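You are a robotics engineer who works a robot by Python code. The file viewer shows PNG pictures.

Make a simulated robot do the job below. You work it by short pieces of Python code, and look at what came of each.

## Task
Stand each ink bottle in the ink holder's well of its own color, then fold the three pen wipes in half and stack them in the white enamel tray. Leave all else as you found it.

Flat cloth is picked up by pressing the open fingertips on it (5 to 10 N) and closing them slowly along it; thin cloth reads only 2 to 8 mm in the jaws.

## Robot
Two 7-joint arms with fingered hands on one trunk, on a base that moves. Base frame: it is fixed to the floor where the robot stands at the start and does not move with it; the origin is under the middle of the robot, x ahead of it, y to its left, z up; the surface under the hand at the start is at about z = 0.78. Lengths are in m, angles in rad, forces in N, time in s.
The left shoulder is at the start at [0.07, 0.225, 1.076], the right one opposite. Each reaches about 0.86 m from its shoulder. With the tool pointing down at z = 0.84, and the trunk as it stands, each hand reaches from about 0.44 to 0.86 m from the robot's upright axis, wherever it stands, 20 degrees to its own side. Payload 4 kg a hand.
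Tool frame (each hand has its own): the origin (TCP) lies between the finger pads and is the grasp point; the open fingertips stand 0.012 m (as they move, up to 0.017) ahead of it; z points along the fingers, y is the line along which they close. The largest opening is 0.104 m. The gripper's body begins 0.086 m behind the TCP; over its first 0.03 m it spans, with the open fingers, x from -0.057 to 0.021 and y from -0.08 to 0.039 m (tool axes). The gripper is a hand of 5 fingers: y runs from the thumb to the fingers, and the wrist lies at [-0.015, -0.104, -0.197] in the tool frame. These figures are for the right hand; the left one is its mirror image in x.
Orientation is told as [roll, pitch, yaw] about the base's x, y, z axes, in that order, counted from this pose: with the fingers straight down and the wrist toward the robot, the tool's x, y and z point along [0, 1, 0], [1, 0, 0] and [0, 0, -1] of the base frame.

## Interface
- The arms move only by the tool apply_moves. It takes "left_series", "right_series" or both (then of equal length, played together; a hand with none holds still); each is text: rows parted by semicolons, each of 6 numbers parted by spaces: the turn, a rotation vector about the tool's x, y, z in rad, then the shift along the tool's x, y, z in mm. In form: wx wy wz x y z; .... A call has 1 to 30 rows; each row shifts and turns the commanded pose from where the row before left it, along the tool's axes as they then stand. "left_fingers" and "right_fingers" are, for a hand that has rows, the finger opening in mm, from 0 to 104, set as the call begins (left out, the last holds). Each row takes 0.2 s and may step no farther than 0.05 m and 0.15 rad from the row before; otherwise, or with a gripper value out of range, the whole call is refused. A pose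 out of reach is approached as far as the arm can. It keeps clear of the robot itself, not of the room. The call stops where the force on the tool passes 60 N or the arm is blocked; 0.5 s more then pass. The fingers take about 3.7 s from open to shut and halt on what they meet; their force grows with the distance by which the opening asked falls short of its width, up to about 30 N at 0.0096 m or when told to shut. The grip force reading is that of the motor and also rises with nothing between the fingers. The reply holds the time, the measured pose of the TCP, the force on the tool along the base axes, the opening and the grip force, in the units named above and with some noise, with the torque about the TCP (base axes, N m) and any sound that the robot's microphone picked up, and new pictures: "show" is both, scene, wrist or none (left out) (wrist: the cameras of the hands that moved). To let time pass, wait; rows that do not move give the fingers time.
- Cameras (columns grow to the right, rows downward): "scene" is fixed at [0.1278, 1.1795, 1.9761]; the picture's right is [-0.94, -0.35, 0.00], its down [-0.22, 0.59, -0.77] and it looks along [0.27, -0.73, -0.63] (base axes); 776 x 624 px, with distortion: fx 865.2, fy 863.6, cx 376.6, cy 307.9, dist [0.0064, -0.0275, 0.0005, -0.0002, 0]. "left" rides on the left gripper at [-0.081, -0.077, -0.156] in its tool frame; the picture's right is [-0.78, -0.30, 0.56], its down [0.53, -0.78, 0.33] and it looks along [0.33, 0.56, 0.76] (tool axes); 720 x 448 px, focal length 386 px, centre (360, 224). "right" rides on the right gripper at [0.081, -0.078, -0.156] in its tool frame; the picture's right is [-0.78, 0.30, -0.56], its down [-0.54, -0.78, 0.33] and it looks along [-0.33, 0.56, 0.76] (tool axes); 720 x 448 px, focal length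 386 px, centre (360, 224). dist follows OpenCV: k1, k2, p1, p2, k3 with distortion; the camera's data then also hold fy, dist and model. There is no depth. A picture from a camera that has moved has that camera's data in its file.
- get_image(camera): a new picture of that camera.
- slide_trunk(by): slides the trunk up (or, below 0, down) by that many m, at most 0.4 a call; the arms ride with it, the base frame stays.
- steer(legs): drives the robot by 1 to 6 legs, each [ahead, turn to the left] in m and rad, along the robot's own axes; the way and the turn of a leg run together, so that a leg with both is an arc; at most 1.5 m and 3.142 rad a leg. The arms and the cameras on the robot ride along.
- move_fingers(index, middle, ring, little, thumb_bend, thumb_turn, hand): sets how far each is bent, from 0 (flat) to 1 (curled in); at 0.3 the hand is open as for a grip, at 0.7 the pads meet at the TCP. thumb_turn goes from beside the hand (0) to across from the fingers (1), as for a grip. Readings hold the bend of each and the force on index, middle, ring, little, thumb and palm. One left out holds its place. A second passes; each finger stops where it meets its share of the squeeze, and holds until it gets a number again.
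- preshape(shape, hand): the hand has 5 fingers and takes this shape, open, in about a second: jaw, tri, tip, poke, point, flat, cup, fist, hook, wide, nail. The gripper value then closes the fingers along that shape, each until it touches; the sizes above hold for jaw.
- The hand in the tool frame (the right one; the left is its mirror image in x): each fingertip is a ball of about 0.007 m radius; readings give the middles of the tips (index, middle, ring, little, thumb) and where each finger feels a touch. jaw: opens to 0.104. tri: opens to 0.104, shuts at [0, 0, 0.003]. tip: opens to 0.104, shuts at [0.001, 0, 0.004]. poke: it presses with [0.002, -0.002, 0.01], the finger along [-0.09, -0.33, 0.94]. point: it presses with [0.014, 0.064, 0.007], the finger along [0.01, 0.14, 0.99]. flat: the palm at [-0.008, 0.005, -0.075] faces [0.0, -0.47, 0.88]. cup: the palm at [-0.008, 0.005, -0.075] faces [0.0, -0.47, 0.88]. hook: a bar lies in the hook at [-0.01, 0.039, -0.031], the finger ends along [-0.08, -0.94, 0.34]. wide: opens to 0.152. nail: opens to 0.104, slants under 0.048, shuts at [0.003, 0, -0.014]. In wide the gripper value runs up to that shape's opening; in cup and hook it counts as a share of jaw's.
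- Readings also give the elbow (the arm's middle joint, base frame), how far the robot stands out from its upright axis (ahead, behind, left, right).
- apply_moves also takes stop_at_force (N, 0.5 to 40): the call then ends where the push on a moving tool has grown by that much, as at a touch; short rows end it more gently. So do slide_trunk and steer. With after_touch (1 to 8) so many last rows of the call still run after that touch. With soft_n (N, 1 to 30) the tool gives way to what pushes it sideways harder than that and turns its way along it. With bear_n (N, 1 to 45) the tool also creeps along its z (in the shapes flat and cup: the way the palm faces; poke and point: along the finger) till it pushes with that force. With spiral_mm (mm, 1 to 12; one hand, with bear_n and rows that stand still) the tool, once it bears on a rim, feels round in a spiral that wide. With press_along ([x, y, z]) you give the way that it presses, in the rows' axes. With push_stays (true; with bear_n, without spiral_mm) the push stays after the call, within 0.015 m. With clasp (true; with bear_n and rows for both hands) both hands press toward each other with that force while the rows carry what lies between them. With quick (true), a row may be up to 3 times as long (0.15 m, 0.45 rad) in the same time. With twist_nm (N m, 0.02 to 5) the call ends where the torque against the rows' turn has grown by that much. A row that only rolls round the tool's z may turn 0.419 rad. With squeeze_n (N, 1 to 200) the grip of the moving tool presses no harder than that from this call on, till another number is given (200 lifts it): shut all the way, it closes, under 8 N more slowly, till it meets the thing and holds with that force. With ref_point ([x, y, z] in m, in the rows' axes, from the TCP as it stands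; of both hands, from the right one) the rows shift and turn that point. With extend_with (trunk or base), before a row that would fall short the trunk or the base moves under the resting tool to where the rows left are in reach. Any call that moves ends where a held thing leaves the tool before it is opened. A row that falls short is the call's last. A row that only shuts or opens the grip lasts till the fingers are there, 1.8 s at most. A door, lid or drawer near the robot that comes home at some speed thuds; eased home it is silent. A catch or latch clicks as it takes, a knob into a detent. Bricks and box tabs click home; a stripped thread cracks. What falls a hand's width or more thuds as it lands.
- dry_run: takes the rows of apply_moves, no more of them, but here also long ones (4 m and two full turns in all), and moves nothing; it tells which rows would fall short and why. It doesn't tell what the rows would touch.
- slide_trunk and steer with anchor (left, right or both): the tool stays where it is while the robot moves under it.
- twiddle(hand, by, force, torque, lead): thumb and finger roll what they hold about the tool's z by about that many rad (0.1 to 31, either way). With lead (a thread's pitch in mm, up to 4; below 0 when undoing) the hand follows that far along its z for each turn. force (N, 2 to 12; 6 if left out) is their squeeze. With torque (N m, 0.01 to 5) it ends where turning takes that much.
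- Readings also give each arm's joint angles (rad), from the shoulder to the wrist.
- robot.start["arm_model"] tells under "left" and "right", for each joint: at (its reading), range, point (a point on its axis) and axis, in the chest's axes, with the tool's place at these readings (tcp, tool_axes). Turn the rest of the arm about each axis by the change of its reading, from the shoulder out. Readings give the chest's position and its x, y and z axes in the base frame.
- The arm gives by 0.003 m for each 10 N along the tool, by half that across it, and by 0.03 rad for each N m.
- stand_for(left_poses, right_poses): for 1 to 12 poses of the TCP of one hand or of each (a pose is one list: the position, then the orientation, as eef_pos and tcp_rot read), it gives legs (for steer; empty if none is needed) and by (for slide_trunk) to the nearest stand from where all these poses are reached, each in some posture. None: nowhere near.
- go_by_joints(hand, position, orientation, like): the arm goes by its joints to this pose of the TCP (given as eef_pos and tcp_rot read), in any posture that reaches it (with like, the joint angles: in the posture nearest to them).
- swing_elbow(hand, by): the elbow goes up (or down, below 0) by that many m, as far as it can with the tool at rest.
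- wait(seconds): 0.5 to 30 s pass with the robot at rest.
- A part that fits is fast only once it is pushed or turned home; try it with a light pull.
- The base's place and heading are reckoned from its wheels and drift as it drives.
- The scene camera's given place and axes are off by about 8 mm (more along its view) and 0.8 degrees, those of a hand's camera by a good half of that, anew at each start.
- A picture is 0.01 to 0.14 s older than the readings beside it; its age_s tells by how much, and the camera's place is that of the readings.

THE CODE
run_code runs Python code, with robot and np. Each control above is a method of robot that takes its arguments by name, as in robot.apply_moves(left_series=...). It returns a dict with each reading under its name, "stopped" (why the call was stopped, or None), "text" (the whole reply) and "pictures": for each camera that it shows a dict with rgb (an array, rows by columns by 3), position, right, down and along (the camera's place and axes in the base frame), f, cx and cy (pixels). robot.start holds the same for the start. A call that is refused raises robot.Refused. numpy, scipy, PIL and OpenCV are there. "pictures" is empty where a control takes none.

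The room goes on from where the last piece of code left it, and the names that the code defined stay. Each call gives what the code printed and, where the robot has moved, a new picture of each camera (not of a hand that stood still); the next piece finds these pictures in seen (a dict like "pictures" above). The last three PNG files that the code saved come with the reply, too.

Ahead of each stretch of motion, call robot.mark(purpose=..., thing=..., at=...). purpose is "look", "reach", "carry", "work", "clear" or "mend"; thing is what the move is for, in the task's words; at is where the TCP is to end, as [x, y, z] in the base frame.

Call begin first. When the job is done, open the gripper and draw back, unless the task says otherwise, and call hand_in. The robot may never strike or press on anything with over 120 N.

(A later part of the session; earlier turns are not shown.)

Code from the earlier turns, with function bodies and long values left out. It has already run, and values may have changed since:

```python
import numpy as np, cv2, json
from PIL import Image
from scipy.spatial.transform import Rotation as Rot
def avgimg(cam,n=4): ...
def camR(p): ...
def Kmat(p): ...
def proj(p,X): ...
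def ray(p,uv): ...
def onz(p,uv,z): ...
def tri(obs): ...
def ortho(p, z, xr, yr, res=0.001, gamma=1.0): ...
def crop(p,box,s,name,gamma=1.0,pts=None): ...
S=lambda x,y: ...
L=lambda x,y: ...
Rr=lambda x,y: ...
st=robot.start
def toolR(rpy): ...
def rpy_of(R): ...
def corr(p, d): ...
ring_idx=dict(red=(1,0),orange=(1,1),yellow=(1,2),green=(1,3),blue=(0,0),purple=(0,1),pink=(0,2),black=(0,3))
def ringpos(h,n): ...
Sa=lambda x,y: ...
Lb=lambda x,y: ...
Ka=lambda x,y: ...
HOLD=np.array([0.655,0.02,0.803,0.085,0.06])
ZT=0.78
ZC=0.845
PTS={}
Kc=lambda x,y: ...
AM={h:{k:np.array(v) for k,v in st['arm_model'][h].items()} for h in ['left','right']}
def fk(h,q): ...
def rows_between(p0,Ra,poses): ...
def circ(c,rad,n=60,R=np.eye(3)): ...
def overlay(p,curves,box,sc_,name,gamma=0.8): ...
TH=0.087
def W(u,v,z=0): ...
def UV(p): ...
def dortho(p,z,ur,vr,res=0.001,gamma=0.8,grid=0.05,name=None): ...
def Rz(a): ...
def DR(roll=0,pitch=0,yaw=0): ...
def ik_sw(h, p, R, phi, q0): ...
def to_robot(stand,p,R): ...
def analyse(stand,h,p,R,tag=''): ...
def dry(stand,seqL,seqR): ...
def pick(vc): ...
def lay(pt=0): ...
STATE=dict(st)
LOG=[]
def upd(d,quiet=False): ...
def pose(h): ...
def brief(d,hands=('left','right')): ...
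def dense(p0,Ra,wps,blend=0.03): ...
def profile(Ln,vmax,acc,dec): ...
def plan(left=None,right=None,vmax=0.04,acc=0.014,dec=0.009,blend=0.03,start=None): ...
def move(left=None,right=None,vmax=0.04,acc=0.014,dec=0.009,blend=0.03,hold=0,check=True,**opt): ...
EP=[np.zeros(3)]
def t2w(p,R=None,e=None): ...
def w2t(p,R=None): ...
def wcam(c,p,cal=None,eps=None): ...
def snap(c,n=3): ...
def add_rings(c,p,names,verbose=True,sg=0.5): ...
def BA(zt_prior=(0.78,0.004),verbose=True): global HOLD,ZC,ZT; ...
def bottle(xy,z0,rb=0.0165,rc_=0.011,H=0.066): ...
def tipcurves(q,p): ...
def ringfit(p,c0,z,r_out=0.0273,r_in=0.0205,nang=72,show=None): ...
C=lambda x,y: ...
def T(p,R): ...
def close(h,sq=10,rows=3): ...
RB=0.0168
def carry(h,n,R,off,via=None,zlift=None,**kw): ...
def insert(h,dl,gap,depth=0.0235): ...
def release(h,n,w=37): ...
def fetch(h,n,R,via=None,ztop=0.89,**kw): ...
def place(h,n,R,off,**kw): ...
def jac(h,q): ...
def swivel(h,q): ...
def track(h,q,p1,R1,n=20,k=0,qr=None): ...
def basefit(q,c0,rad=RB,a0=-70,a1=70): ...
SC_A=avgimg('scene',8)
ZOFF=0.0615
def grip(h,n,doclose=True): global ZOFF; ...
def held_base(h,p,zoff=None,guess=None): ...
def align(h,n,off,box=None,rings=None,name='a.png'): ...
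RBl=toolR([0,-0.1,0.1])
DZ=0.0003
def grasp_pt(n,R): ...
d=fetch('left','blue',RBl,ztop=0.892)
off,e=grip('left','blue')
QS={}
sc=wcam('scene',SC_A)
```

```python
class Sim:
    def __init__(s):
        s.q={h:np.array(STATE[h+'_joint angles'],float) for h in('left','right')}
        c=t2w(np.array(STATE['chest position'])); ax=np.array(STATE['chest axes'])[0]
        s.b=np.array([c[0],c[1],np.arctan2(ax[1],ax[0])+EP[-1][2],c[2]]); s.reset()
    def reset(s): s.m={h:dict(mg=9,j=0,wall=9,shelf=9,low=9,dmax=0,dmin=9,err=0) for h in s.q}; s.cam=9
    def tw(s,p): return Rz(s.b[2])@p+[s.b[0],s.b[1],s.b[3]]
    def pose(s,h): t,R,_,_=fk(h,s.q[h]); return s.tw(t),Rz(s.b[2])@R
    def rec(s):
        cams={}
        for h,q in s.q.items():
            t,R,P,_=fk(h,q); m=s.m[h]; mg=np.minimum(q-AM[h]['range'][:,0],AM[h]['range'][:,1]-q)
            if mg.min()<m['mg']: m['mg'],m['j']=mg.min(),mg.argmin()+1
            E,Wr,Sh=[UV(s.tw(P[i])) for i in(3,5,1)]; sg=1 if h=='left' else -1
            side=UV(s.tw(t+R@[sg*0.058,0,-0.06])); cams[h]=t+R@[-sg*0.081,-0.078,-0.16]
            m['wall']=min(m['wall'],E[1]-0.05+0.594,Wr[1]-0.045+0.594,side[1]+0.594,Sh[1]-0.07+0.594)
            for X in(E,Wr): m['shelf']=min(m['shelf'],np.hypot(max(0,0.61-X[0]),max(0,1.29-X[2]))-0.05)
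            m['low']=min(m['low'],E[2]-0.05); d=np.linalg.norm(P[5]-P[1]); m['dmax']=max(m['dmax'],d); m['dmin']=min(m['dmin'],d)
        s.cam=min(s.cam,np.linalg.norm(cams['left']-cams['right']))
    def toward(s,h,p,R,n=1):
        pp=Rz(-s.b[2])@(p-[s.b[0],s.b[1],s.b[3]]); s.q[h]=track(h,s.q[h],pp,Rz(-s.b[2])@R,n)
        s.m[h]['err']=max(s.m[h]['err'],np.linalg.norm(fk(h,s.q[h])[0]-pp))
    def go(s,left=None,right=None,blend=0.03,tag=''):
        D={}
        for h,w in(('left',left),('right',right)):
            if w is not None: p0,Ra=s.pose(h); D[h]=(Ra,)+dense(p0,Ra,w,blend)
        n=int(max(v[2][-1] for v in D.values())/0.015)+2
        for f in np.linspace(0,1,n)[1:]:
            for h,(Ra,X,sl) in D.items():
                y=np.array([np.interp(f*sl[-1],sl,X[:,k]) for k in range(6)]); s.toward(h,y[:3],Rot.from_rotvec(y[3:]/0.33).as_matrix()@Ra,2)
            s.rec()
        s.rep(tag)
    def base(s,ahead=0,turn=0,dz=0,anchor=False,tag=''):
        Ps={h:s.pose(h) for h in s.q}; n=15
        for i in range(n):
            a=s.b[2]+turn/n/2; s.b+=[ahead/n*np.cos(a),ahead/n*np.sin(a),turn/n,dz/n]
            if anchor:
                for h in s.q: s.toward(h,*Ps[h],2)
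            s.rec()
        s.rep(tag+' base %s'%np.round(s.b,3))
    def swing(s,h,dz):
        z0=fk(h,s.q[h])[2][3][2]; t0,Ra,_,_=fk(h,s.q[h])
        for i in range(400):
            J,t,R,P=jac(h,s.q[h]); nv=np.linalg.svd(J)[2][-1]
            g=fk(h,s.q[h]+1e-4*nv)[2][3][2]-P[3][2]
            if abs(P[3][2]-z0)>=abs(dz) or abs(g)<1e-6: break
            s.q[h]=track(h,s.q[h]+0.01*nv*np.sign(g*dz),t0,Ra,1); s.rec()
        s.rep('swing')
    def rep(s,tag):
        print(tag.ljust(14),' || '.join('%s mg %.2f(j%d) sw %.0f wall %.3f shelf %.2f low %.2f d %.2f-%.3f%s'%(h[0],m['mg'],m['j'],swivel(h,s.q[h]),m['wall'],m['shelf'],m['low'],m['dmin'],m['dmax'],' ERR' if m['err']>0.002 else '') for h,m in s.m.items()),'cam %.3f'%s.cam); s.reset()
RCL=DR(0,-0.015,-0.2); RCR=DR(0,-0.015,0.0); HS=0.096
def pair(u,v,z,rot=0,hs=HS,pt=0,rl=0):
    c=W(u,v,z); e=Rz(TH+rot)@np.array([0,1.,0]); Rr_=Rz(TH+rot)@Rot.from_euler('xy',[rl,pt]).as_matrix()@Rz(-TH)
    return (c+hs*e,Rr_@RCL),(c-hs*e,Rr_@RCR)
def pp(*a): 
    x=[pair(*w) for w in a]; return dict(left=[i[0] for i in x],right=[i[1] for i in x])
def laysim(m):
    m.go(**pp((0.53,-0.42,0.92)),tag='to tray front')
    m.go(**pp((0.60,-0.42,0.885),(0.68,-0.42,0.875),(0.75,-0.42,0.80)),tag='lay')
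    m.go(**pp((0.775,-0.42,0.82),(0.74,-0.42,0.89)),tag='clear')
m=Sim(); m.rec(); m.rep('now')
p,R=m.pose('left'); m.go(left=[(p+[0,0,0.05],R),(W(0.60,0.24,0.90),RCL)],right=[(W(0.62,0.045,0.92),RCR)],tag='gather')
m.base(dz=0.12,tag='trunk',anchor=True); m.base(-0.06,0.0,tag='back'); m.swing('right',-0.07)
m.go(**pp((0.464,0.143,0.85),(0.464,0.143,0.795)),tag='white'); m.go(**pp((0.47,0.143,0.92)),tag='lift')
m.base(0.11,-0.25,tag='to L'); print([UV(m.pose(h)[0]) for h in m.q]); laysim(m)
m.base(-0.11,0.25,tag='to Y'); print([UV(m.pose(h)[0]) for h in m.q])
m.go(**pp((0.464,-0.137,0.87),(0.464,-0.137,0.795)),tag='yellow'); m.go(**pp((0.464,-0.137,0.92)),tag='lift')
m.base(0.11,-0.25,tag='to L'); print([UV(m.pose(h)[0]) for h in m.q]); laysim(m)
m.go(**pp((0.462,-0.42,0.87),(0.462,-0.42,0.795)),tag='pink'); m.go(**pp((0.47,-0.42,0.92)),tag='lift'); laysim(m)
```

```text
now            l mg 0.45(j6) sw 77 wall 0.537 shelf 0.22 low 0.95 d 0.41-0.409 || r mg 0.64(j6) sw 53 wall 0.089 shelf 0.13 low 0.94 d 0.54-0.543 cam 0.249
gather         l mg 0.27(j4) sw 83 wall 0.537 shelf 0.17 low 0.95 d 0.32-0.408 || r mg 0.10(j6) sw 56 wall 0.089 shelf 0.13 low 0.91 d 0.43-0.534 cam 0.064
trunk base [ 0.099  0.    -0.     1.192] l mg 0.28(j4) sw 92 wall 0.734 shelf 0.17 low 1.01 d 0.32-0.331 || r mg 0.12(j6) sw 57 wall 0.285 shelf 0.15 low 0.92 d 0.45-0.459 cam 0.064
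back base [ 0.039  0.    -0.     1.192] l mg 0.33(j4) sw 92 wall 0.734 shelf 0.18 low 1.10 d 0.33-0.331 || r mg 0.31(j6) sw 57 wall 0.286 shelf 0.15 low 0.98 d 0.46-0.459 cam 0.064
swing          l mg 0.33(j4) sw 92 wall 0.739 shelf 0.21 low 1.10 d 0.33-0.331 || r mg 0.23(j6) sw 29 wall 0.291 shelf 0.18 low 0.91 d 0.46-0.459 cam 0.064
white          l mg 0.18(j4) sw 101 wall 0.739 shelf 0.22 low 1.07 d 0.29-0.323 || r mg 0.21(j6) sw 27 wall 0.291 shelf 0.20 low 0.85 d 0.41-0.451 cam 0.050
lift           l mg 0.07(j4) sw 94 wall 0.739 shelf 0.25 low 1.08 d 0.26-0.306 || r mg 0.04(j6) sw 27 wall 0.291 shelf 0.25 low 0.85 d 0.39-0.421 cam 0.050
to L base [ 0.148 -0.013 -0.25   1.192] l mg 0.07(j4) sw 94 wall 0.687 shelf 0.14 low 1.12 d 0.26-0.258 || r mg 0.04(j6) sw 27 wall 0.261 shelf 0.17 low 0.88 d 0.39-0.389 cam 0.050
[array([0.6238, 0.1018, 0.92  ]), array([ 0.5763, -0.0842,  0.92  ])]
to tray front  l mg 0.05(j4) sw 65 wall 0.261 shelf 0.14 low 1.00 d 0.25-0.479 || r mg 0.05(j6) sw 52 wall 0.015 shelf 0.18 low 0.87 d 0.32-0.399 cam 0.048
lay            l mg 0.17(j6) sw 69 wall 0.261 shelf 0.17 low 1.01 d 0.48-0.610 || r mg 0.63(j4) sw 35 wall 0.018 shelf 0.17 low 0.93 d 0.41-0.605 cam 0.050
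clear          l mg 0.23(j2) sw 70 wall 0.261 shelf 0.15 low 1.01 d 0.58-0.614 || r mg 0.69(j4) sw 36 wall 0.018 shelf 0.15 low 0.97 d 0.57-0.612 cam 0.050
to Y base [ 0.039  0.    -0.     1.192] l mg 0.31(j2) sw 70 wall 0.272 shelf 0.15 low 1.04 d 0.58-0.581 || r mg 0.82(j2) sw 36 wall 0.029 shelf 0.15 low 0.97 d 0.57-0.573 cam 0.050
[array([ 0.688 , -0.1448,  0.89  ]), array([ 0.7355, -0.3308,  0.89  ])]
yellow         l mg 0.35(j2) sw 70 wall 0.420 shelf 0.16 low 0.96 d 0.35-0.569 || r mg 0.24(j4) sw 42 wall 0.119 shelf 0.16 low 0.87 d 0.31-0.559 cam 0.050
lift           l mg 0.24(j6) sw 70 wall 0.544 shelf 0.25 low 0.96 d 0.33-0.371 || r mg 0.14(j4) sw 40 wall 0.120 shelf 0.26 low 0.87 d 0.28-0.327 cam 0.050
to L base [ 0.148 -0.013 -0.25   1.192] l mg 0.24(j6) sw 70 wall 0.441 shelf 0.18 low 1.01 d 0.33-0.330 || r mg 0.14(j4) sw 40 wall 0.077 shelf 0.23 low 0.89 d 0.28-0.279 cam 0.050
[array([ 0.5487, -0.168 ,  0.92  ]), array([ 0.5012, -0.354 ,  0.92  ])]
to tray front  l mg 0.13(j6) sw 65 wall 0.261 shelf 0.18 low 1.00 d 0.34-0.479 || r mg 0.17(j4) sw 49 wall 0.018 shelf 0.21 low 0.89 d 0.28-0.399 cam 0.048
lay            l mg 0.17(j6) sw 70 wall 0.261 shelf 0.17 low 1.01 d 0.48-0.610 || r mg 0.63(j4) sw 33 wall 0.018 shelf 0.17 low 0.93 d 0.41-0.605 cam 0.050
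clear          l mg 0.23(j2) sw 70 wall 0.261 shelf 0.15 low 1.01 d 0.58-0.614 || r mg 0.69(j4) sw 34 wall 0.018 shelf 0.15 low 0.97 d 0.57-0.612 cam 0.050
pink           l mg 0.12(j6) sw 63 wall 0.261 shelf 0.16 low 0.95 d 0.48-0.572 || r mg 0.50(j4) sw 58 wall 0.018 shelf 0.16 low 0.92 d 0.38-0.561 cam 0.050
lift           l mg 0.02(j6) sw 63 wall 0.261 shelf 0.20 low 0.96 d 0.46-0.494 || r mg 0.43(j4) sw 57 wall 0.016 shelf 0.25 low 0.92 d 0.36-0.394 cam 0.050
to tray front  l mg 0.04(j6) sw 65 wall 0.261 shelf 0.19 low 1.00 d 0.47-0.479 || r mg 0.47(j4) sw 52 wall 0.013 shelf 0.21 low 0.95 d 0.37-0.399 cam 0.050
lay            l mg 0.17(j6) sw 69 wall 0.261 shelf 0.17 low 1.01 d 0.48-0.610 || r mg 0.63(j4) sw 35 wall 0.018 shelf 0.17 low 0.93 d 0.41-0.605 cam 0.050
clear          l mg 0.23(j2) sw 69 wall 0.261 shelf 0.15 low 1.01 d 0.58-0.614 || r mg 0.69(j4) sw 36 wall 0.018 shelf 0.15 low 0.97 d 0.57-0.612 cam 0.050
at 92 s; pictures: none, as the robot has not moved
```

```python
import io,contextlib
_rec=Sim.rec
def rec2(s):
    _rec(s); E=UV(s.tw(fk('right',s.q['right'])[2][3])); s.ew=min(getattr(s,'ew',9),E[1]-0.05+0.594)
Sim.rec=rec2
def rep2(s,tag):
    print(tag[:44].ljust(14),' || '.join('%s mg %.2f(j%d) sw %.0f shelf %.2f low %.2f d %.2f-%.3f%s'%(h[0],m['mg'],m['j'],swivel(h,s.q[h]),m['shelf'],m['low'],m['dmin'],m['dmax'],' ERR' if m['err']>0.002 else '') for h,m in s.m.items()),'elbow-wall %.3f'%s.ew); s.ew=9; s.reset()
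Sim.rep=rep2
PT=-0.2
def laysim(m):
    m.go(**pp((0.54,-0.42,0.915,0,HS,PT)),tag='to tray front')
    m.go(**pp((0.60,-0.42,0.885,0,HS,PT),(0.68,-0.42,0.875,0,HS,PT/2),(0.75,-0.42,0.80)),tag='lay')
    m.go(**pp((0.775,-0.42,0.82),(0.74,-0.42,0.89,0,HS,PT)),tag='clear')
def full(dz,back,t0,ah,tn,sw,tY):
    m=Sim(); p,R=m.pose('left')
    m.go(left=[(p+[0,0,0.05],R),(W(0.62,0.24,0.885),RCL)],right=[(W(0.63,0.045,0.90),DR(0,-0.2,0))],tag='gather')
    m.base(dz=dz,tag='trunk',anchor=True); m.base(-back,t0,tag='back'); m.swing('right',sw)
    m.go(**pp((0.464,0.143,0.85),(0.464,0.143,0.795)),tag='white'); m.go(**pp((0.47,0.143,0.91,0,HS,PT/2)),tag='lift')
    m.base(ah,tn,tag='to L'); print([UV(m.pose(h)[0]) for h in m.q]); laysim(m)
    m.base(-ah,tY,tag='to Y')
    m.go(**pp((0.464,-0.137,0.87),(0.464,-0.137,0.795)),tag='yellow'); m.go(**pp((0.464,-0.137,0.91,0,HS,PT/2)),tag='lift')
    m.base(ah,-tY,tag='to L'); print([UV(m.pose(h)[0]) for h in m.q]); laysim(m)
    m.go(**pp((0.462,-0.42,0.86),(0.462,-0.42,0.795)),tag='pink'); m.go(**pp((0.47,-0.42,0.91,0,HS,PT)),tag='lift'); laysim(m)
full(0.17,0.06,0.0,0.125,-0.30,-0.09,0.3)
```

```text
gather         l mg 0.33(j4) sw 84 shelf 0.17 low 0.95 d 0.33-0.408 || r mg 0.18(j6) sw 56 shelf 0.13 low 0.89 d 0.42-0.534 elbow-wall 0.089
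trunk base [ 0.099  0.    -0.     1.242] l mg 0.35(j4) sw 93 shelf 0.18 low 1.01 d 0.34-0.373 || r mg 0.20(j6) sw 56 shelf 0.20 low 0.90 d 0.43-0.465 elbow-wall 0.276
back base [ 0.039  0.    -0.     1.242] l mg 0.49(j4) sw 93 shelf 0.18 low 1.12 d 0.37-0.373 || r mg 0.48(j2) sw 56 shelf 0.20 low 0.99 d 0.46-0.465 elbow-wall 0.276
swing          l mg 0.49(j4) sw 93 shelf 0.21 low 1.12 d 0.37-0.373 || r mg 0.19(j2) sw 6 shelf 0.23 low 0.90 d 0.46-0.465 elbow-wall 0.282
white          l mg 0.29(j4) sw 102 shelf 0.22 low 1.09 d 0.32-0.365 || r mg 0.19(j2) sw 0 shelf 0.24 low 0.87 d 0.43-0.460 elbow-wall 0.363
lift           l mg 0.12(j4) sw 100 shelf 0.28 low 1.10 d 0.27-0.338 || r mg 0.21(j2) sw 1 shelf 0.28 low 0.87 d 0.40-0.445 elbow-wall 0.364
to L base [ 0.163 -0.018 -0.3    1.242] l mg 0.12(j4) sw 100 shelf 0.11 low 1.15 d 0.27-0.272 || r mg 0.21(j2) sw 1 shelf 0.20 low 0.88 d 0.40-0.396 elbow-wall 0.323
[array([0.6434, 0.0716, 0.91  ]), array([ 0.5866, -0.1118,  0.91  ])]
to tray front  l mg 0.09(j6) sw 54 shelf 0.11 low 0.98 d 0.26-0.473 || r mg 0.24(j2) sw 45 shelf 0.20 low 0.87 d 0.33-0.400 elbow-wall 0.060
lay            l mg 0.13(j6) sw 58 shelf 0.19 low 0.99 d 0.48-0.605 || r mg 0.62(j4) sw 28 shelf 0.19 low 0.94 d 0.41-0.619 elbow-wall 0.062
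clear          l mg 0.29(j2) sw 61 shelf 0.17 low 1.02 d 0.56-0.608 || r mg 0.55(j4) sw 30 shelf 0.18 low 0.97 d 0.56-0.624 elbow-wall 0.094
to Y base [ 0.039  0.    -0.     1.242] l mg 0.39(j2) sw 61 shelf 0.17 low 1.03 d 0.56-0.556 || r mg 0.76(j2) sw 30 shelf 0.18 low 0.97 d 0.56-0.557 elbow-wall 0.100
yellow         l mg 0.40(j6) sw 60 shelf 0.19 low 0.96 d 0.37-0.545 || r mg 0.33(j4) sw 29 shelf 0.18 low 0.89 d 0.33-0.545 elbow-wall 0.168
lift           l mg 0.29(j6) sw 59 shelf 0.28 low 0.96 d 0.34-0.398 || r mg 0.18(j4) sw 29 shelf 0.29 low 0.89 d 0.29-0.357 elbow-wall 0.172
to L base [ 0.163 -0.018 -0.3    1.242] l mg 0.29(j6) sw 59 shelf 0.20 low 0.99 d 0.34-0.341 || r mg 0.18(j4) sw 29 shelf 0.26 low 0.89 d 0.29-0.290 elbow-wall 0.142
[array([ 0.5549, -0.1941,  0.91  ]), array([ 0.4981, -0.3775,  0.91  ])]
to tray front  l mg 0.09(j6) sw 52 shelf 0.21 low 0.98 d 0.35-0.473 || r mg 0.20(j4) sw 47 shelf 0.25 low 0.90 d 0.30-0.400 elbow-wall 0.054
lay            l mg 0.13(j6) sw 57 shelf 0.19 low 0.99 d 0.48-0.605 || r mg 0.62(j4) sw 30 shelf 0.19 low 0.94 d 0.41-0.619 elbow-wall 0.056
clear          l mg 0.29(j2) sw 60 shelf 0.17 low 1.02 d 0.56-0.608 || r mg 0.55(j4) sw 31 shelf 0.18 low 0.97 d 0.56-0.624 elbow-wall 0.091
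pink           l mg 0.14(j6) sw 44 shelf 0.18 low 0.94 d 0.48-0.549 || r mg 0.57(j4) sw 56 shelf 0.18 low 0.94 d 0.40-0.547 elbow-wall 0.051
lift           l mg -0.03(j6) sw 49 shelf 0.24 low 0.94 d 0.47-0.502 || r mg 0.44(j4) sw 57 shelf 0.30 low 0.95 d 0.36-0.415 elbow-wall 0.056
to tray front  l mg -0.01(j6) sw 53 shelf 0.22 low 0.98 d 0.47-0.473 || r mg 0.47(j4) sw 49 shelf 0.25 low 0.96 d 0.37-0.400 elbow-wall 0.048
lay            l mg 0.13(j6) sw 57 shelf 0.19 low 0.99 d 0.48-0.605 || r mg 0.62(j4) sw 31 shelf 0.19 low 0.94 d 0.41-0.619 elbow-wall 0.051
clear          l mg 0.29(j2) sw 60 shelf 0.17 low 1.02 d 0.56-0.608 || r mg 0.55(j4) sw 33 shelf 0.18 low 0.97 d 0.56-0.624 elbow-wall 0.088
at 92 s; pictures: none, as the robot has not moved
```

```python
RCL=DR(0,-0.015,-0.25)
def laysim(m):
    m.go(**pp((0.55,-0.42,0.90)),tag='to tray front')
    m.go(**pp((0.60,-0.42,0.89),(0.68,-0.42,0.875),(0.75,-0.42,0.80)),tag='lay')
    m.go(**pp((0.775,-0.42,0.82),(0.74,-0.42,0.88)),tag='clear')
def full(dz,back,t0,ah,tn,sw,tY):
    m=Sim(); p,R=m.pose('left')
    m.go(left=[(p+[0,0,0.05],R)],tag='lift')
    m.base(dz=dz,tag='trunk',anchor=True); m.swing('right',sw); m.base(-back,t0,tag='back')
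    m.go(**pp((0.464,0.143,0.87),(0.464,0.143,0.795)),tag='white'); m.go(**pp((0.464,0.143,0.905)),tag='lift')
    print('elbow',fk('right',m.q['right'])[2][3])
    m.base(ah,tn,tag='to L'); print([UV(m.pose(h)[0]) for h in m.q]); laysim(m)
    m.base(-ah,tY,tag='to Y')
    m.go(**pp((0.464,-0.137,0.87),(0.464,-0.137,0.795)),tag='yellow'); m.go(**pp((0.464,-0.137,0.905)),tag='lift')
    m.base(ah,-tY,tag='to L'); print([UV(m.pose(h)[0]) for h in m.q]); laysim(m)
    m.go(**pp((0.462,-0.42,0.86),(0.462,-0.42,0.795)),tag='pink'); m.go(**pp((0.47,-0.42,0.90)),tag='lift'); laysim(m)
full(0.16,0.06,0.0,0.12,-0.30,-0.06,0.28)
```

```text
lift           l mg 0.38(j6) sw 77 shelf 0.17 low 0.95 d 0.41-0.408 || r mg 0.64(j6) sw 53 shelf 0.13 low 0.94 d 0.54-0.543 elbow-wall 0.089
trunk base [ 0.099  0.    -0.     1.232] l mg 0.40(j6) sw 77 shelf 0.17 low 0.98 d 0.41-0.433 || r mg 0.66(j6) sw 57 shelf 0.13 low 0.95 d 0.54-0.555 elbow-wall 0.088
swing          l mg 0.62(j6) sw 77 shelf 0.17 low 1.05 d 0.43-0.433 || r mg 0.73(j6) sw 23 shelf 0.13 low 0.98 d 0.55-0.555 elbow-wall 0.098
back base [ 0.039  0.    -0.     1.232] l mg 0.62(j6) sw 77 shelf 0.17 low 1.05 d 0.43-0.433 || r mg 0.73(j6) sw 23 shelf 0.13 low 0.98 d 0.55-0.555 elbow-wall 0.172
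white          l mg 0.21(j4) sw 107 shelf 0.20 low 1.05 d 0.30-0.426 || r mg 0.26(j2) sw 3 shelf 0.13 low 0.86 d 0.40-0.544 elbow-wall 0.180
lift           l mg 0.14(j4) sw 100 shelf 0.26 low 1.11 d 0.28-0.334 || r mg 0.20(j2) sw 4 shelf 0.27 low 0.86 d 0.40-0.440 elbow-wall 0.358
elbow [ 0.1599 -0.1427 -0.3072]
to L base [ 0.158 -0.018 -0.3    1.232] l mg 0.14(j4) sw 100 shelf 0.11 low 1.15 d 0.28-0.277 || r mg 0.20(j2) sw 4 shelf 0.19 low 0.87 d 0.40-0.399 elbow-wall 0.320
[array([0.6328, 0.0746, 0.905 ]), array([ 0.576 , -0.1089,  0.905 ])]
to tray front  l mg 0.12(j4) sw 68 shelf 0.10 low 1.03 d 0.27-0.477 || r mg 0.23(j2) sw 31 shelf 0.19 low 0.87 d 0.35-0.428 elbow-wall 0.085
lay            l mg 0.31(j6) sw 73 shelf 0.15 low 1.03 d 0.48-0.602 || r mg 0.58(j2) sw 20 shelf 0.17 low 0.92 d 0.44-0.619 elbow-wall 0.086
clear          l mg 0.33(j2) sw 74 shelf 0.13 low 1.04 d 0.57-0.605 || r mg 0.53(j4) sw 21 shelf 0.16 low 0.98 d 0.59-0.626 elbow-wall 0.114
to Y base [ 0.04   0.002 -0.02   1.232] l mg 0.42(j2) sw 74 shelf 0.13 low 1.06 d 0.57-0.570 || r mg 0.64(j2) sw 21 shelf 0.16 low 0.98 d 0.59-0.585 elbow-wall 0.120
yellow         l mg 0.45(j2) sw 74 shelf 0.17 low 1.00 d 0.37-0.558 || r mg 0.32(j4) sw 21 shelf 0.16 low 0.87 d 0.33-0.571 elbow-wall 0.197
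lift           l mg 0.37(j4) sw 74 shelf 0.23 low 1.00 d 0.34-0.389 || r mg 0.23(j4) sw 21 shelf 0.27 low 0.87 d 0.30-0.355 elbow-wall 0.209
to L base [ 0.158 -0.018 -0.3    1.232] l mg 0.37(j4) sw 74 shelf 0.15 low 1.04 d 0.34-0.341 || r mg 0.23(j4) sw 21 shelf 0.24 low 0.87 d 0.30-0.302 elbow-wall 0.171
[array([ 0.5526, -0.1861,  0.905 ]), array([ 0.4996, -0.3706,  0.905 ])]
to tray front  l mg 0.27(j6) sw 67 shelf 0.15 low 1.03 d 0.35-0.477 || r mg 0.26(j4) sw 31 shelf 0.21 low 0.87 d 0.31-0.428 elbow-wall 0.086
lay            l mg 0.30(j6) sw 72 shelf 0.15 low 1.03 d 0.48-0.602 || r mg 0.58(j2) sw 19 shelf 0.17 low 0.92 d 0.44-0.619 elbow-wall 0.087
clear          l mg 0.33(j2) sw 73 shelf 0.13 low 1.03 d 0.57-0.605 || r mg 0.53(j4) sw 21 shelf 0.16 low 0.98 d 0.59-0.626 elbow-wall 0.114
pink           l mg 0.20(j6) sw 63 shelf 0.14 low 0.98 d 0.47-0.561 || r mg 0.57(j4) sw 39 shelf 0.17 low 0.90 d 0.39-0.573 elbow-wall 0.094
lift           l mg 0.11(j6) sw 63 shelf 0.19 low 0.98 d 0.46-0.493 || r mg 0.49(j4) sw 38 shelf 0.26 low 0.90 d 0.38-0.414 elbow-wall 0.086
to tray front  l mg 0.13(j6) sw 66 shelf 0.17 low 1.02 d 0.46-0.477 || r mg 0.53(j4) sw 33 shelf 0.21 low 0.92 d 0.38-0.428 elbow-wall 0.081
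lay            l mg 0.30(j6) sw 72 shelf 0.15 low 1.03 d 0.48-0.602 || r mg 0.58(j2) sw 21 shelf 0.17 low 0.92 d 0.44-0.619 elbow-wall 0.082
clear          l mg 0.33(j2) sw 72 shelf 0.13 low 1.03 d 0.57-0.605 || r mg 0.53(j4) sw 22 shelf 0.16 low 0.98 d 0.59-0.626 elbow-wall 0.112
at 92 s; pictures: none, as the robot has not moved
```

```python
d=release('left','blue',36)
P,Rc=t2w(*pose('left'))
d=move(left=[T(P+[0,0,0.04],Rc),T(P+[-0.015,0.04,0.055],Rc)],blend=0.02)
L4=snap('left',3)
robot.mark(purpose='reach',thing='white pen wipe',at=w2t(W(0.464,0.239,0.80)).tolist())
d=upd(robot.slide_trunk(by=0.16,anchor='both')); brief(d)
d=upd(robot.swing_elbow(hand='right',by=-0.05)); brief(d,['right']); print('swivel',swivel('right',np.array(d['right_joint angles'])))
d=upd(robot.steer(legs=[[-0.06,0.0]])); brief(d); EP.append(EP[-1].copy())
L5=snap('left',3); R5=snap('right',3); S5=avgimg('scene',4)
```

```text
released: w 0.0366 [0.0, 0.0, 0.0, 0.0, 0.0, 0.0] None
t 96.4 stopped None base [0.1007, 0.0006, 0.001] chest [0.1008, 0.0001, 1.0721]
left pos [0.6388, 0.0546, 0.9007] uv [ 0.6411 -0.0011] rot [0.0, -0.101, -0.042] F [0.2, 0.0, 0.0] w 0.0367 ff [0.1, 0.0, 0.1, 0.0, 0.0, 0.0] elbow(uv) [0.4917 0.3315 1.018 ] q [1.368, 0.52, -1.297, 2.012, 0.745, -1.635, 1.302]
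  >> left joints allow a turn about the tool's z of: [4.014, -2.269]
t 99.3 stopped None base [0.1007, 0.0006, 0.001] chest [0.1007, 0.0001, 1.2323]
left pos [0.6386, 0.0545, 0.8997] uv [ 0.6409 -0.0012] rot [0.0, -0.101, -0.042] F [-1.8, -0.3, -0.6] w 0.0367 ff [0.0, 0.0, 0.1, 0.1, 0.0, 0.0] elbow(uv) [0.4669 0.3357 1.104 ] q [1.117, 0.529, -1.51, 1.904, 0.408, -1.382, 1.415]
right pos [0.801, -0.3097, 0.9141] uv [ 0.7711 -0.3781] rot [0.002, 0.002, 0.152] F [-0.7, -1.2, -0.3] w 0.036 ff [0.1, 0.0, 0.0, 0.1, 0.1, 0.0] elbow(uv) [ 0.3616 -0.4461  1.086 ] q [0.948, 0.651, -0.784, 1.173, 0.885, -1.052, 0.159]
t 100.5 stopped None base [0.1007, 0.0006, 0.001] chest [0.1009, 0.0005, 1.2322]
right pos [0.8009, -0.3085, 0.9146] uv [ 0.7711 -0.3769] rot [0.004, 0.002, 0.152] F [-0.1, -0.3, -0.9] w 0.036 ff [0.0, 0.1, 0.0, 0.0, 0.1, 0.0] elbow(uv) [ 0.3659 -0.3973  1.038 ] q [0.805, 0.457, -0.347, 1.175, 0.616, -1.218, -0.035]
swivel 33.04887688918649
t 102.0 stopped None base [0.0408, 0.0013, -0.002] chest [0.0433, 0.0002, 1.2322]
left pos [0.5806, 0.055, 0.8994] uv [0.5832 0.0043] rot [0.0, -0.099, -0.04] F [-1.0, -0.4, -1.5] w 0.0367 ff [0.1, 0.0, 0.0, 0.1, 0.1, 0.1] elbow(uv) [0.4072 0.3409 1.1041] q [1.119, 0.527, -1.51, 1.906, 0.41, -1.384, 1.414]
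right pos [0.7432, -0.3089, 0.9139] uv [ 0.7135 -0.3723] rot [0.002, 0.002, 0.153] F [-0.1, -0.1, 0.3] w 0.036 ff [0.0, 0.0, 0.0, 0.0, 0.1, 0.1] elbow(uv) [ 0.307  -0.3932  1.0391] q [0.805, 0.461, -0.351, 1.176, 0.618, -1.218, -0.033]
at 102 s; pictures: scene, right, left
```

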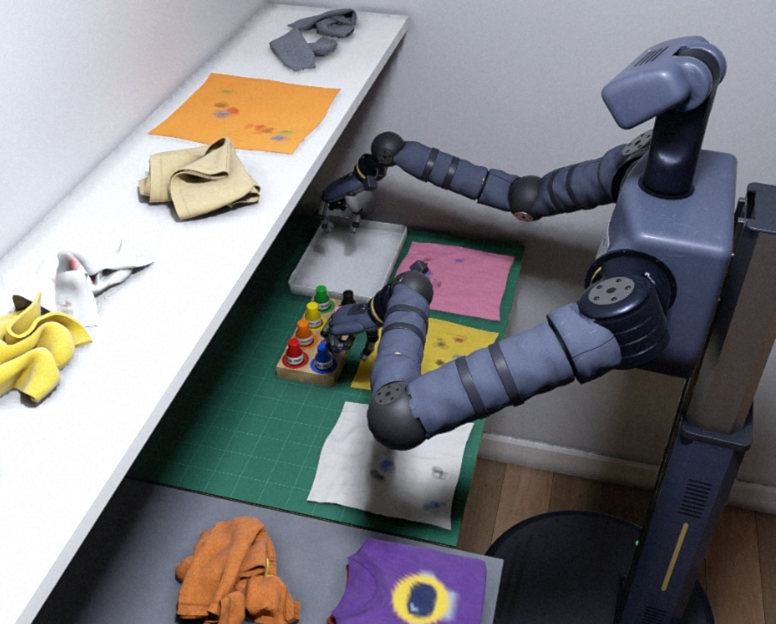

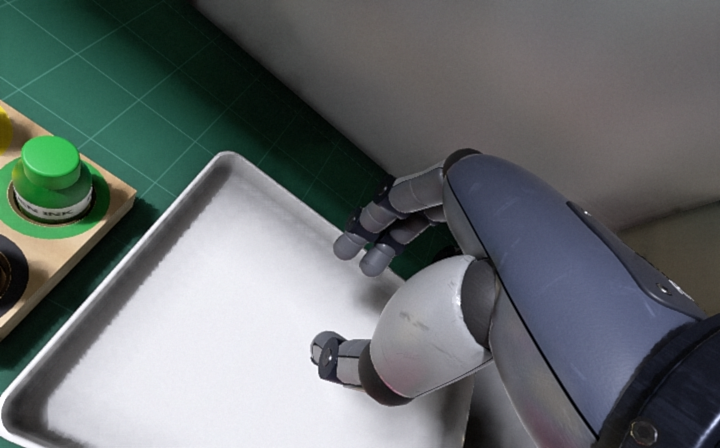

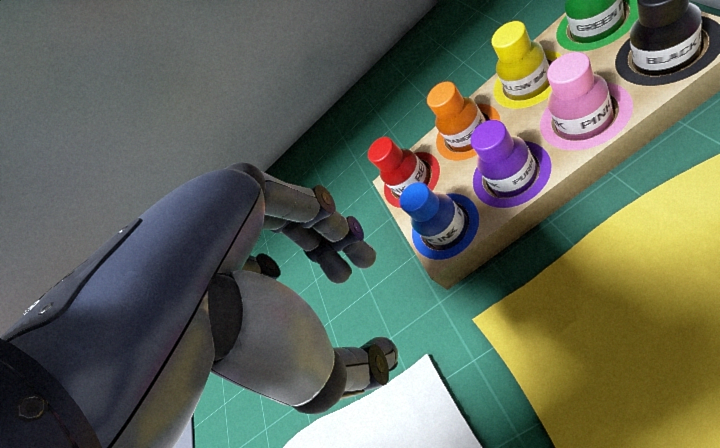

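```python
def ring_offs(c,p,names=None):
    q=wcam(c,p); out=[]
    for m in (names or ring_idx):
        X=ringpos(HOLD,m); uv=proj(q,X)[0]
        if not(0<uv[0]<720 and 0<uv[1]<448): continue
        f=ringfit(q,X,X[2])
        if f is not None and f[3]>=60 and f[4]<0.00025 and abs(f[1]-0.0273)<0.0006: out.append((m,np.round((f[0]-X)[:2]*1000,1),f[3]))
    return out
a=ring_offs('left',L5); b=ring_offs('right',R5); print(a,b)
dd=np.median([x[1] for x in a],0)/1000; EP[-1][:2]-=dd; print(EP[-1])
im1=dortho(wcam('scene',S5),ZT+0.001,(0.30,0.64),(-0.03,0.31),0.0005)
im2=dortho(wcam('left',L5),ZT+0.001,(0.30,0.64),(-0.03,0.31),0.0005)
Image.fromarray(np.hstack([im1,im2])).save('a.png')
im1=dortho(wcam('right',R5),ZT+0.025,(0.55,0.87),(-0.63,-0.2),0.0005)
Image.fromarray(im1).save('b.png')
```

```text
[('red', array([0.1, 0.5]), 90), ('orange', array([0.1, 0.6]), 89), ('yellow', array([0.2, 0.7]), 86), ('green', array([0.3, 1. ]), 93), ('blue', array([0.3, 0.5]), 117), ('purple', array([0.5, 0.7]), 117), ('pink', array([0.4, 0.8]), 111), ('black', array([0.5, 0.8]), 94)] [('green', array([0.2, 0.1]), 99)]
[-0.0011 -0.0005 -0.0013]
at 102 s; pictures: a.png, b.png
```

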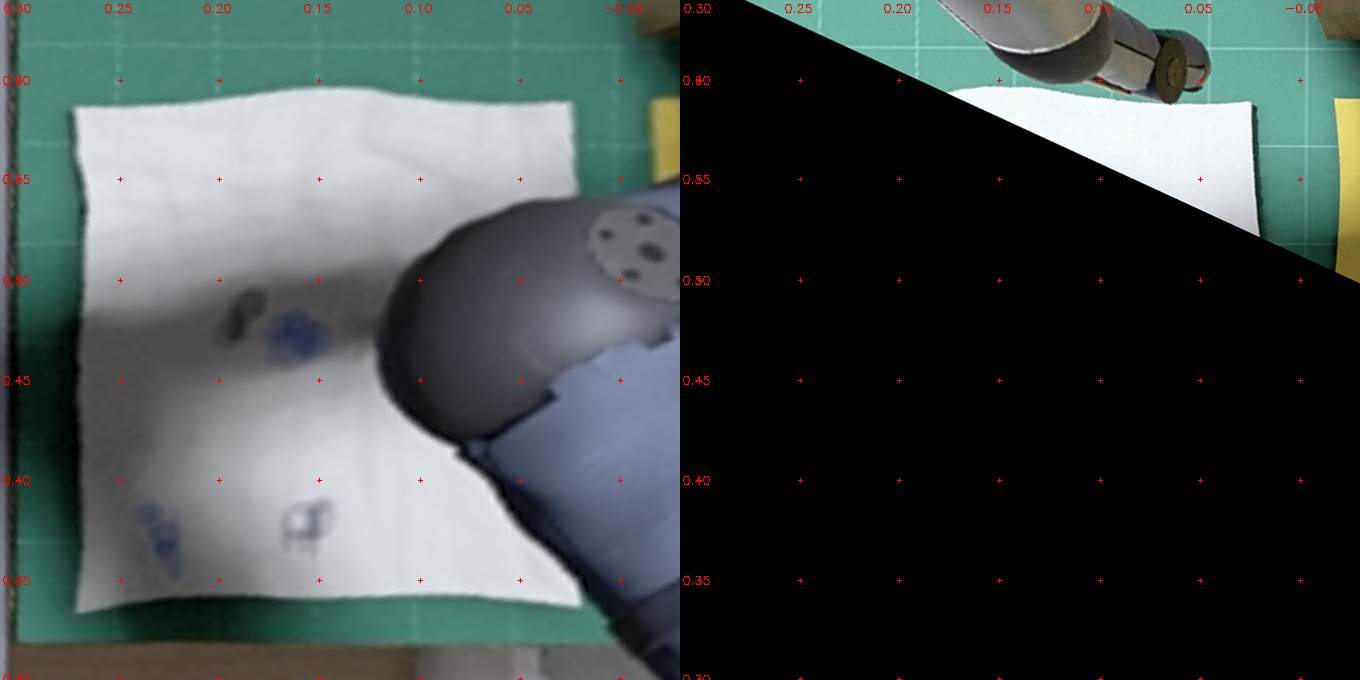

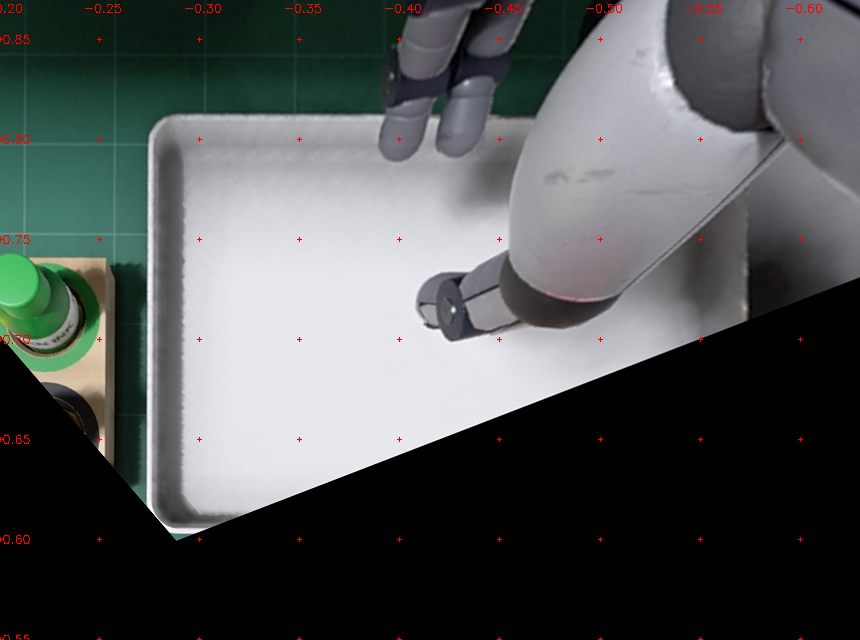

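```python
def TW(kw): return {h:[T(*x) for x in w] for h,w in kw.items()}
gl=W(0.4635,0.2385,0.803); gr=W(0.4655,0.0465,0.803)
robot.mark(purpose='reach',thing='white pen wipe',at=w2t(gl).tolist())
way=dict(left=[(gl+[0.02,-0.02,0.07],RCL),(gl,RCL)],right=[(W(0.60,-0.2,0.915),RCR),(gr+[0.01,-0.02,0.07],RCR),(gr,RCR)])
m=Sim(); m.go(**way,tag='white')
d=move(**TW(way),left_fingers=50,right_fingers=50,blend=0.05)
for h in('left','right'): print(h,np.array(d[h+'_fingertips'])[[0,1,4]].tolist(),swivel(h,np.array(d[h+'_joint angles'])))
```

```text
white          l mg 0.24(j4) sw 106 shelf 0.20 low 1.06 d 0.30-0.398 || r mg 0.32(j6) sw 15 shelf 0.13 low 0.87 d 0.39-0.543 elbow-wall 0.151
t 106.0 stopped None base [0.0408, 0.0013, -0.002] chest [0.0413, 0.0005, 1.2322]
left pos [0.4408, 0.2793, 0.8036] uv [0.4634 0.2399] rot [0.0, -0.023, -0.157] F [-0.4, 1.2, 0.0] w 0.0495 ff [0.0, 0.0, 0.1, 0.0, 0.0, 0.1] elbow(uv) [0.2359 0.5185 1.154 ] q [0.805, 1.288, -1.613, 2.168, 0.141, -0.785, 1.367]
right pos [0.4595, 0.0878, 0.8036] uv [0.4654 0.0475] rot [-0.002, -0.014, 0.087] F [0.6, 0.4, 0.7] w 0.0491 ff [0.0, 0.0, 0.1, 0.1, 0.0, 0.0] elbow(uv) [ 0.2136 -0.2324  0.925 ] q [0.351, 0.019, -1.103, 1.744, -0.243, -1.539, 1.012]
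  >> left joints allow a turn about the tool's z of: [0.524, -2.094]
  >> right joints allow a turn about the tool's z of: [0.349, -3.491]
left [[-0.0091, 0.0323, 0.004], [0.0091, 0.032, 0.0051], [0.0001, -0.0332, 0.0032]] 105.44029500737086
right [[0.0092, 0.0322, 0.004], [-0.0092, 0.0324, 0.0044], [0.0002, -0.0328, 0.0035]] 21.724256233381325
at 106 s; pictures: scene, right, left
```

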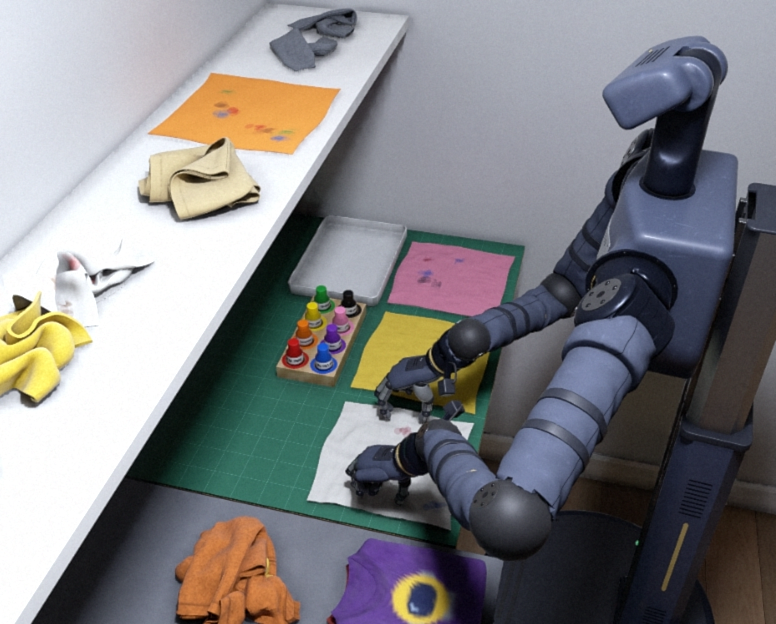

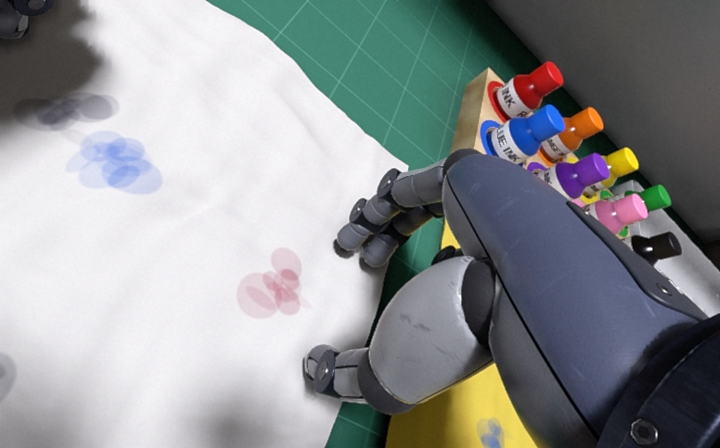

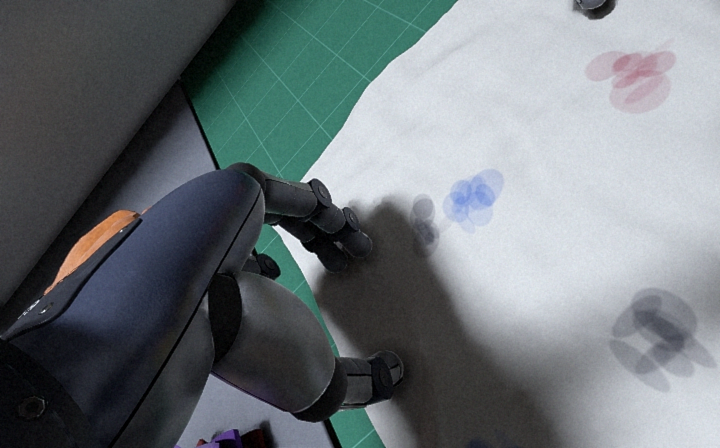

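```python
Z=lambda n:';'.join(['0 0 0 0 0 0']*n)
robot.mark(purpose='work',thing='white pen wipe',at=w2t(W(0.4635,0.2385,0.794)).tolist())
d=upd(robot.apply_moves(left_series=Z(7),right_series=Z(7),bear_n=7)); brief(d)
for h in('left','right'): print(h,np.array(d[h+'_fingertips'])[[0,1,4]].tolist())
```

```text
t 107.7 stopped None base [0.0408, 0.0013, -0.002] chest [0.04, 0.0001, 1.2322]
left pos [0.4401, 0.2785, 0.7926] uv [0.4626 0.2392] rot [0.0, -0.019, -0.157] F [-2.7, 0.8, 7.0] w 0.0502 ff [0.0, 0.0, 0.1, 0.0, 0.0, 0.2] elbow(uv) [0.2387 0.5152 1.148 ] q [0.782, 1.265, -1.613, 2.136, 0.119, -0.773, 1.381]
right pos [0.4592, 0.088, 0.7923] uv [0.4651 0.0478] rot [0.0, -0.012, 0.089] F [0.6, 0.5, 7.3] w 0.0493 ff [0.1, 0.0, 0.0, 0.1, 0.0, 0.1] elbow(uv) [ 0.2106 -0.2322  0.924 ] q [0.34, 0.021, -1.105, 1.714, -0.246, -1.503, 1.021]
  >> left joints allow a turn about the tool's z of: [0.524, -2.094]
  >> right joints allow a turn about the tool's z of: [0.349, -3.316]
left [[-0.0091, 0.0323, 0.004], [0.0091, 0.032, 0.0051], [0.0001, -0.0332, 0.0032]]
right [[0.0092, 0.0322, 0.004], [-0.0092, 0.0324, 0.0044], [0.0002, -0.0328, 0.0035]]
at 108 s; pictures: scene, right, left
```

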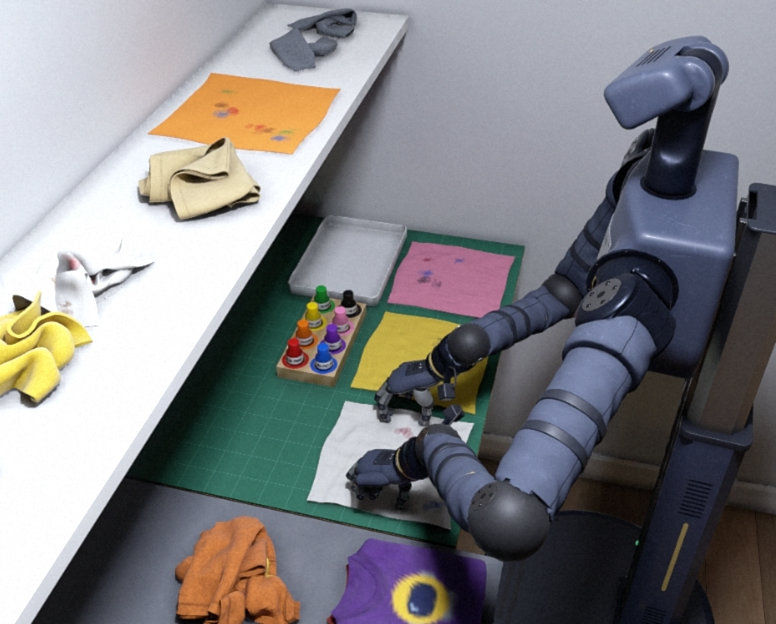

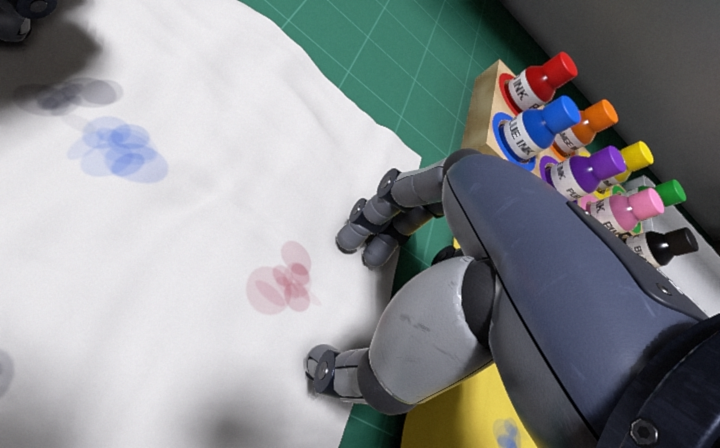

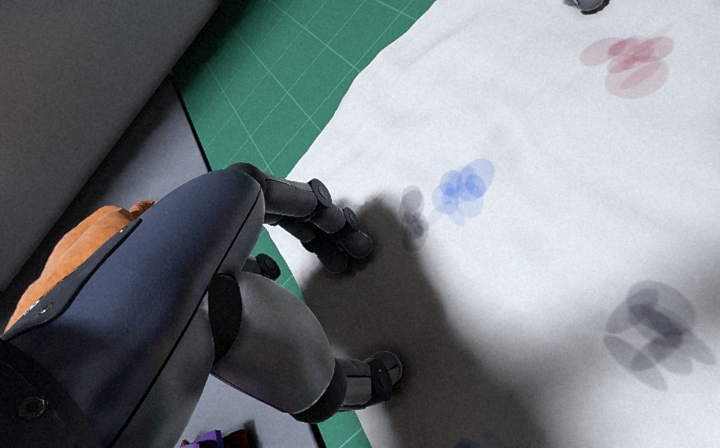

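```python
d=upd(robot.apply_moves(left_series=Z(11),right_series=Z(11),left_fingers=0,right_fingers=0,bear_n=7,squeeze_n=22)); brief(d)
for h in('left','right'): print(h,np.array(d[h+'_fingertips'])[[0,1,4]].tolist(),d[h+'_gripper_force'])
S6=avgimg('scene',4); crop(S6,(280,340,520,560),5,'a.png',0.9)
```

```text
t 110.9 stopped stopped in row 3 (left hand): the held thing left the tool; the commanded pose is now the measured one base [0.0408, 0.0013, -0.002] chest [0.04, -0.0001, 1.2322]
left pos [0.4407, 0.2783, 0.7928] uv [0.4632 0.239 ] rot [0.0, -0.019, -0.159] F [-3.7, 0.3, 6.3] w 0.0 ff [0.0, 0.0, 0.0, 0.1, 0.0, 0.0] elbow(uv) [0.2387 0.5152 1.148 ] q [0.782, 1.265, -1.611, 2.136, 0.12, -0.773, 1.379]
right pos [0.4577, 0.088, 0.7916] uv [0.4636 0.0479] rot [0.0, -0.01, 0.089] F [0.8, 0.3, 1.9] w 0.0 ff [0.0, 0.0, 0.1, 0.0, 0.0, 0.0] elbow(uv) [ 0.2095 -0.2331  0.924 ] q [0.337, 0.021, -1.107, 1.716, -0.248, -1.504, 1.021]
  >> left joints allow a turn about the tool's z of: [0.524, -2.094]
  >> right joints allow a turn about the tool's z of: [0.349, -3.316]
  >> stopped in row 3 (left hand): the held thing left the tool; the commanded pose is now the measured one
left [[-0.0093, 0.0005, 0.0028], [0.0085, -0.0016, 0.004], [-0.0015, -0.012, 0.0032]] 0.0
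right [[0.0067, -0.0039, 0.0025], [-0.0096, -0.0053, -0.0002], [0.0007, -0.0157, 0.0021]] 21.7
at 111 s; pictures: scene, right, left, a.png
```

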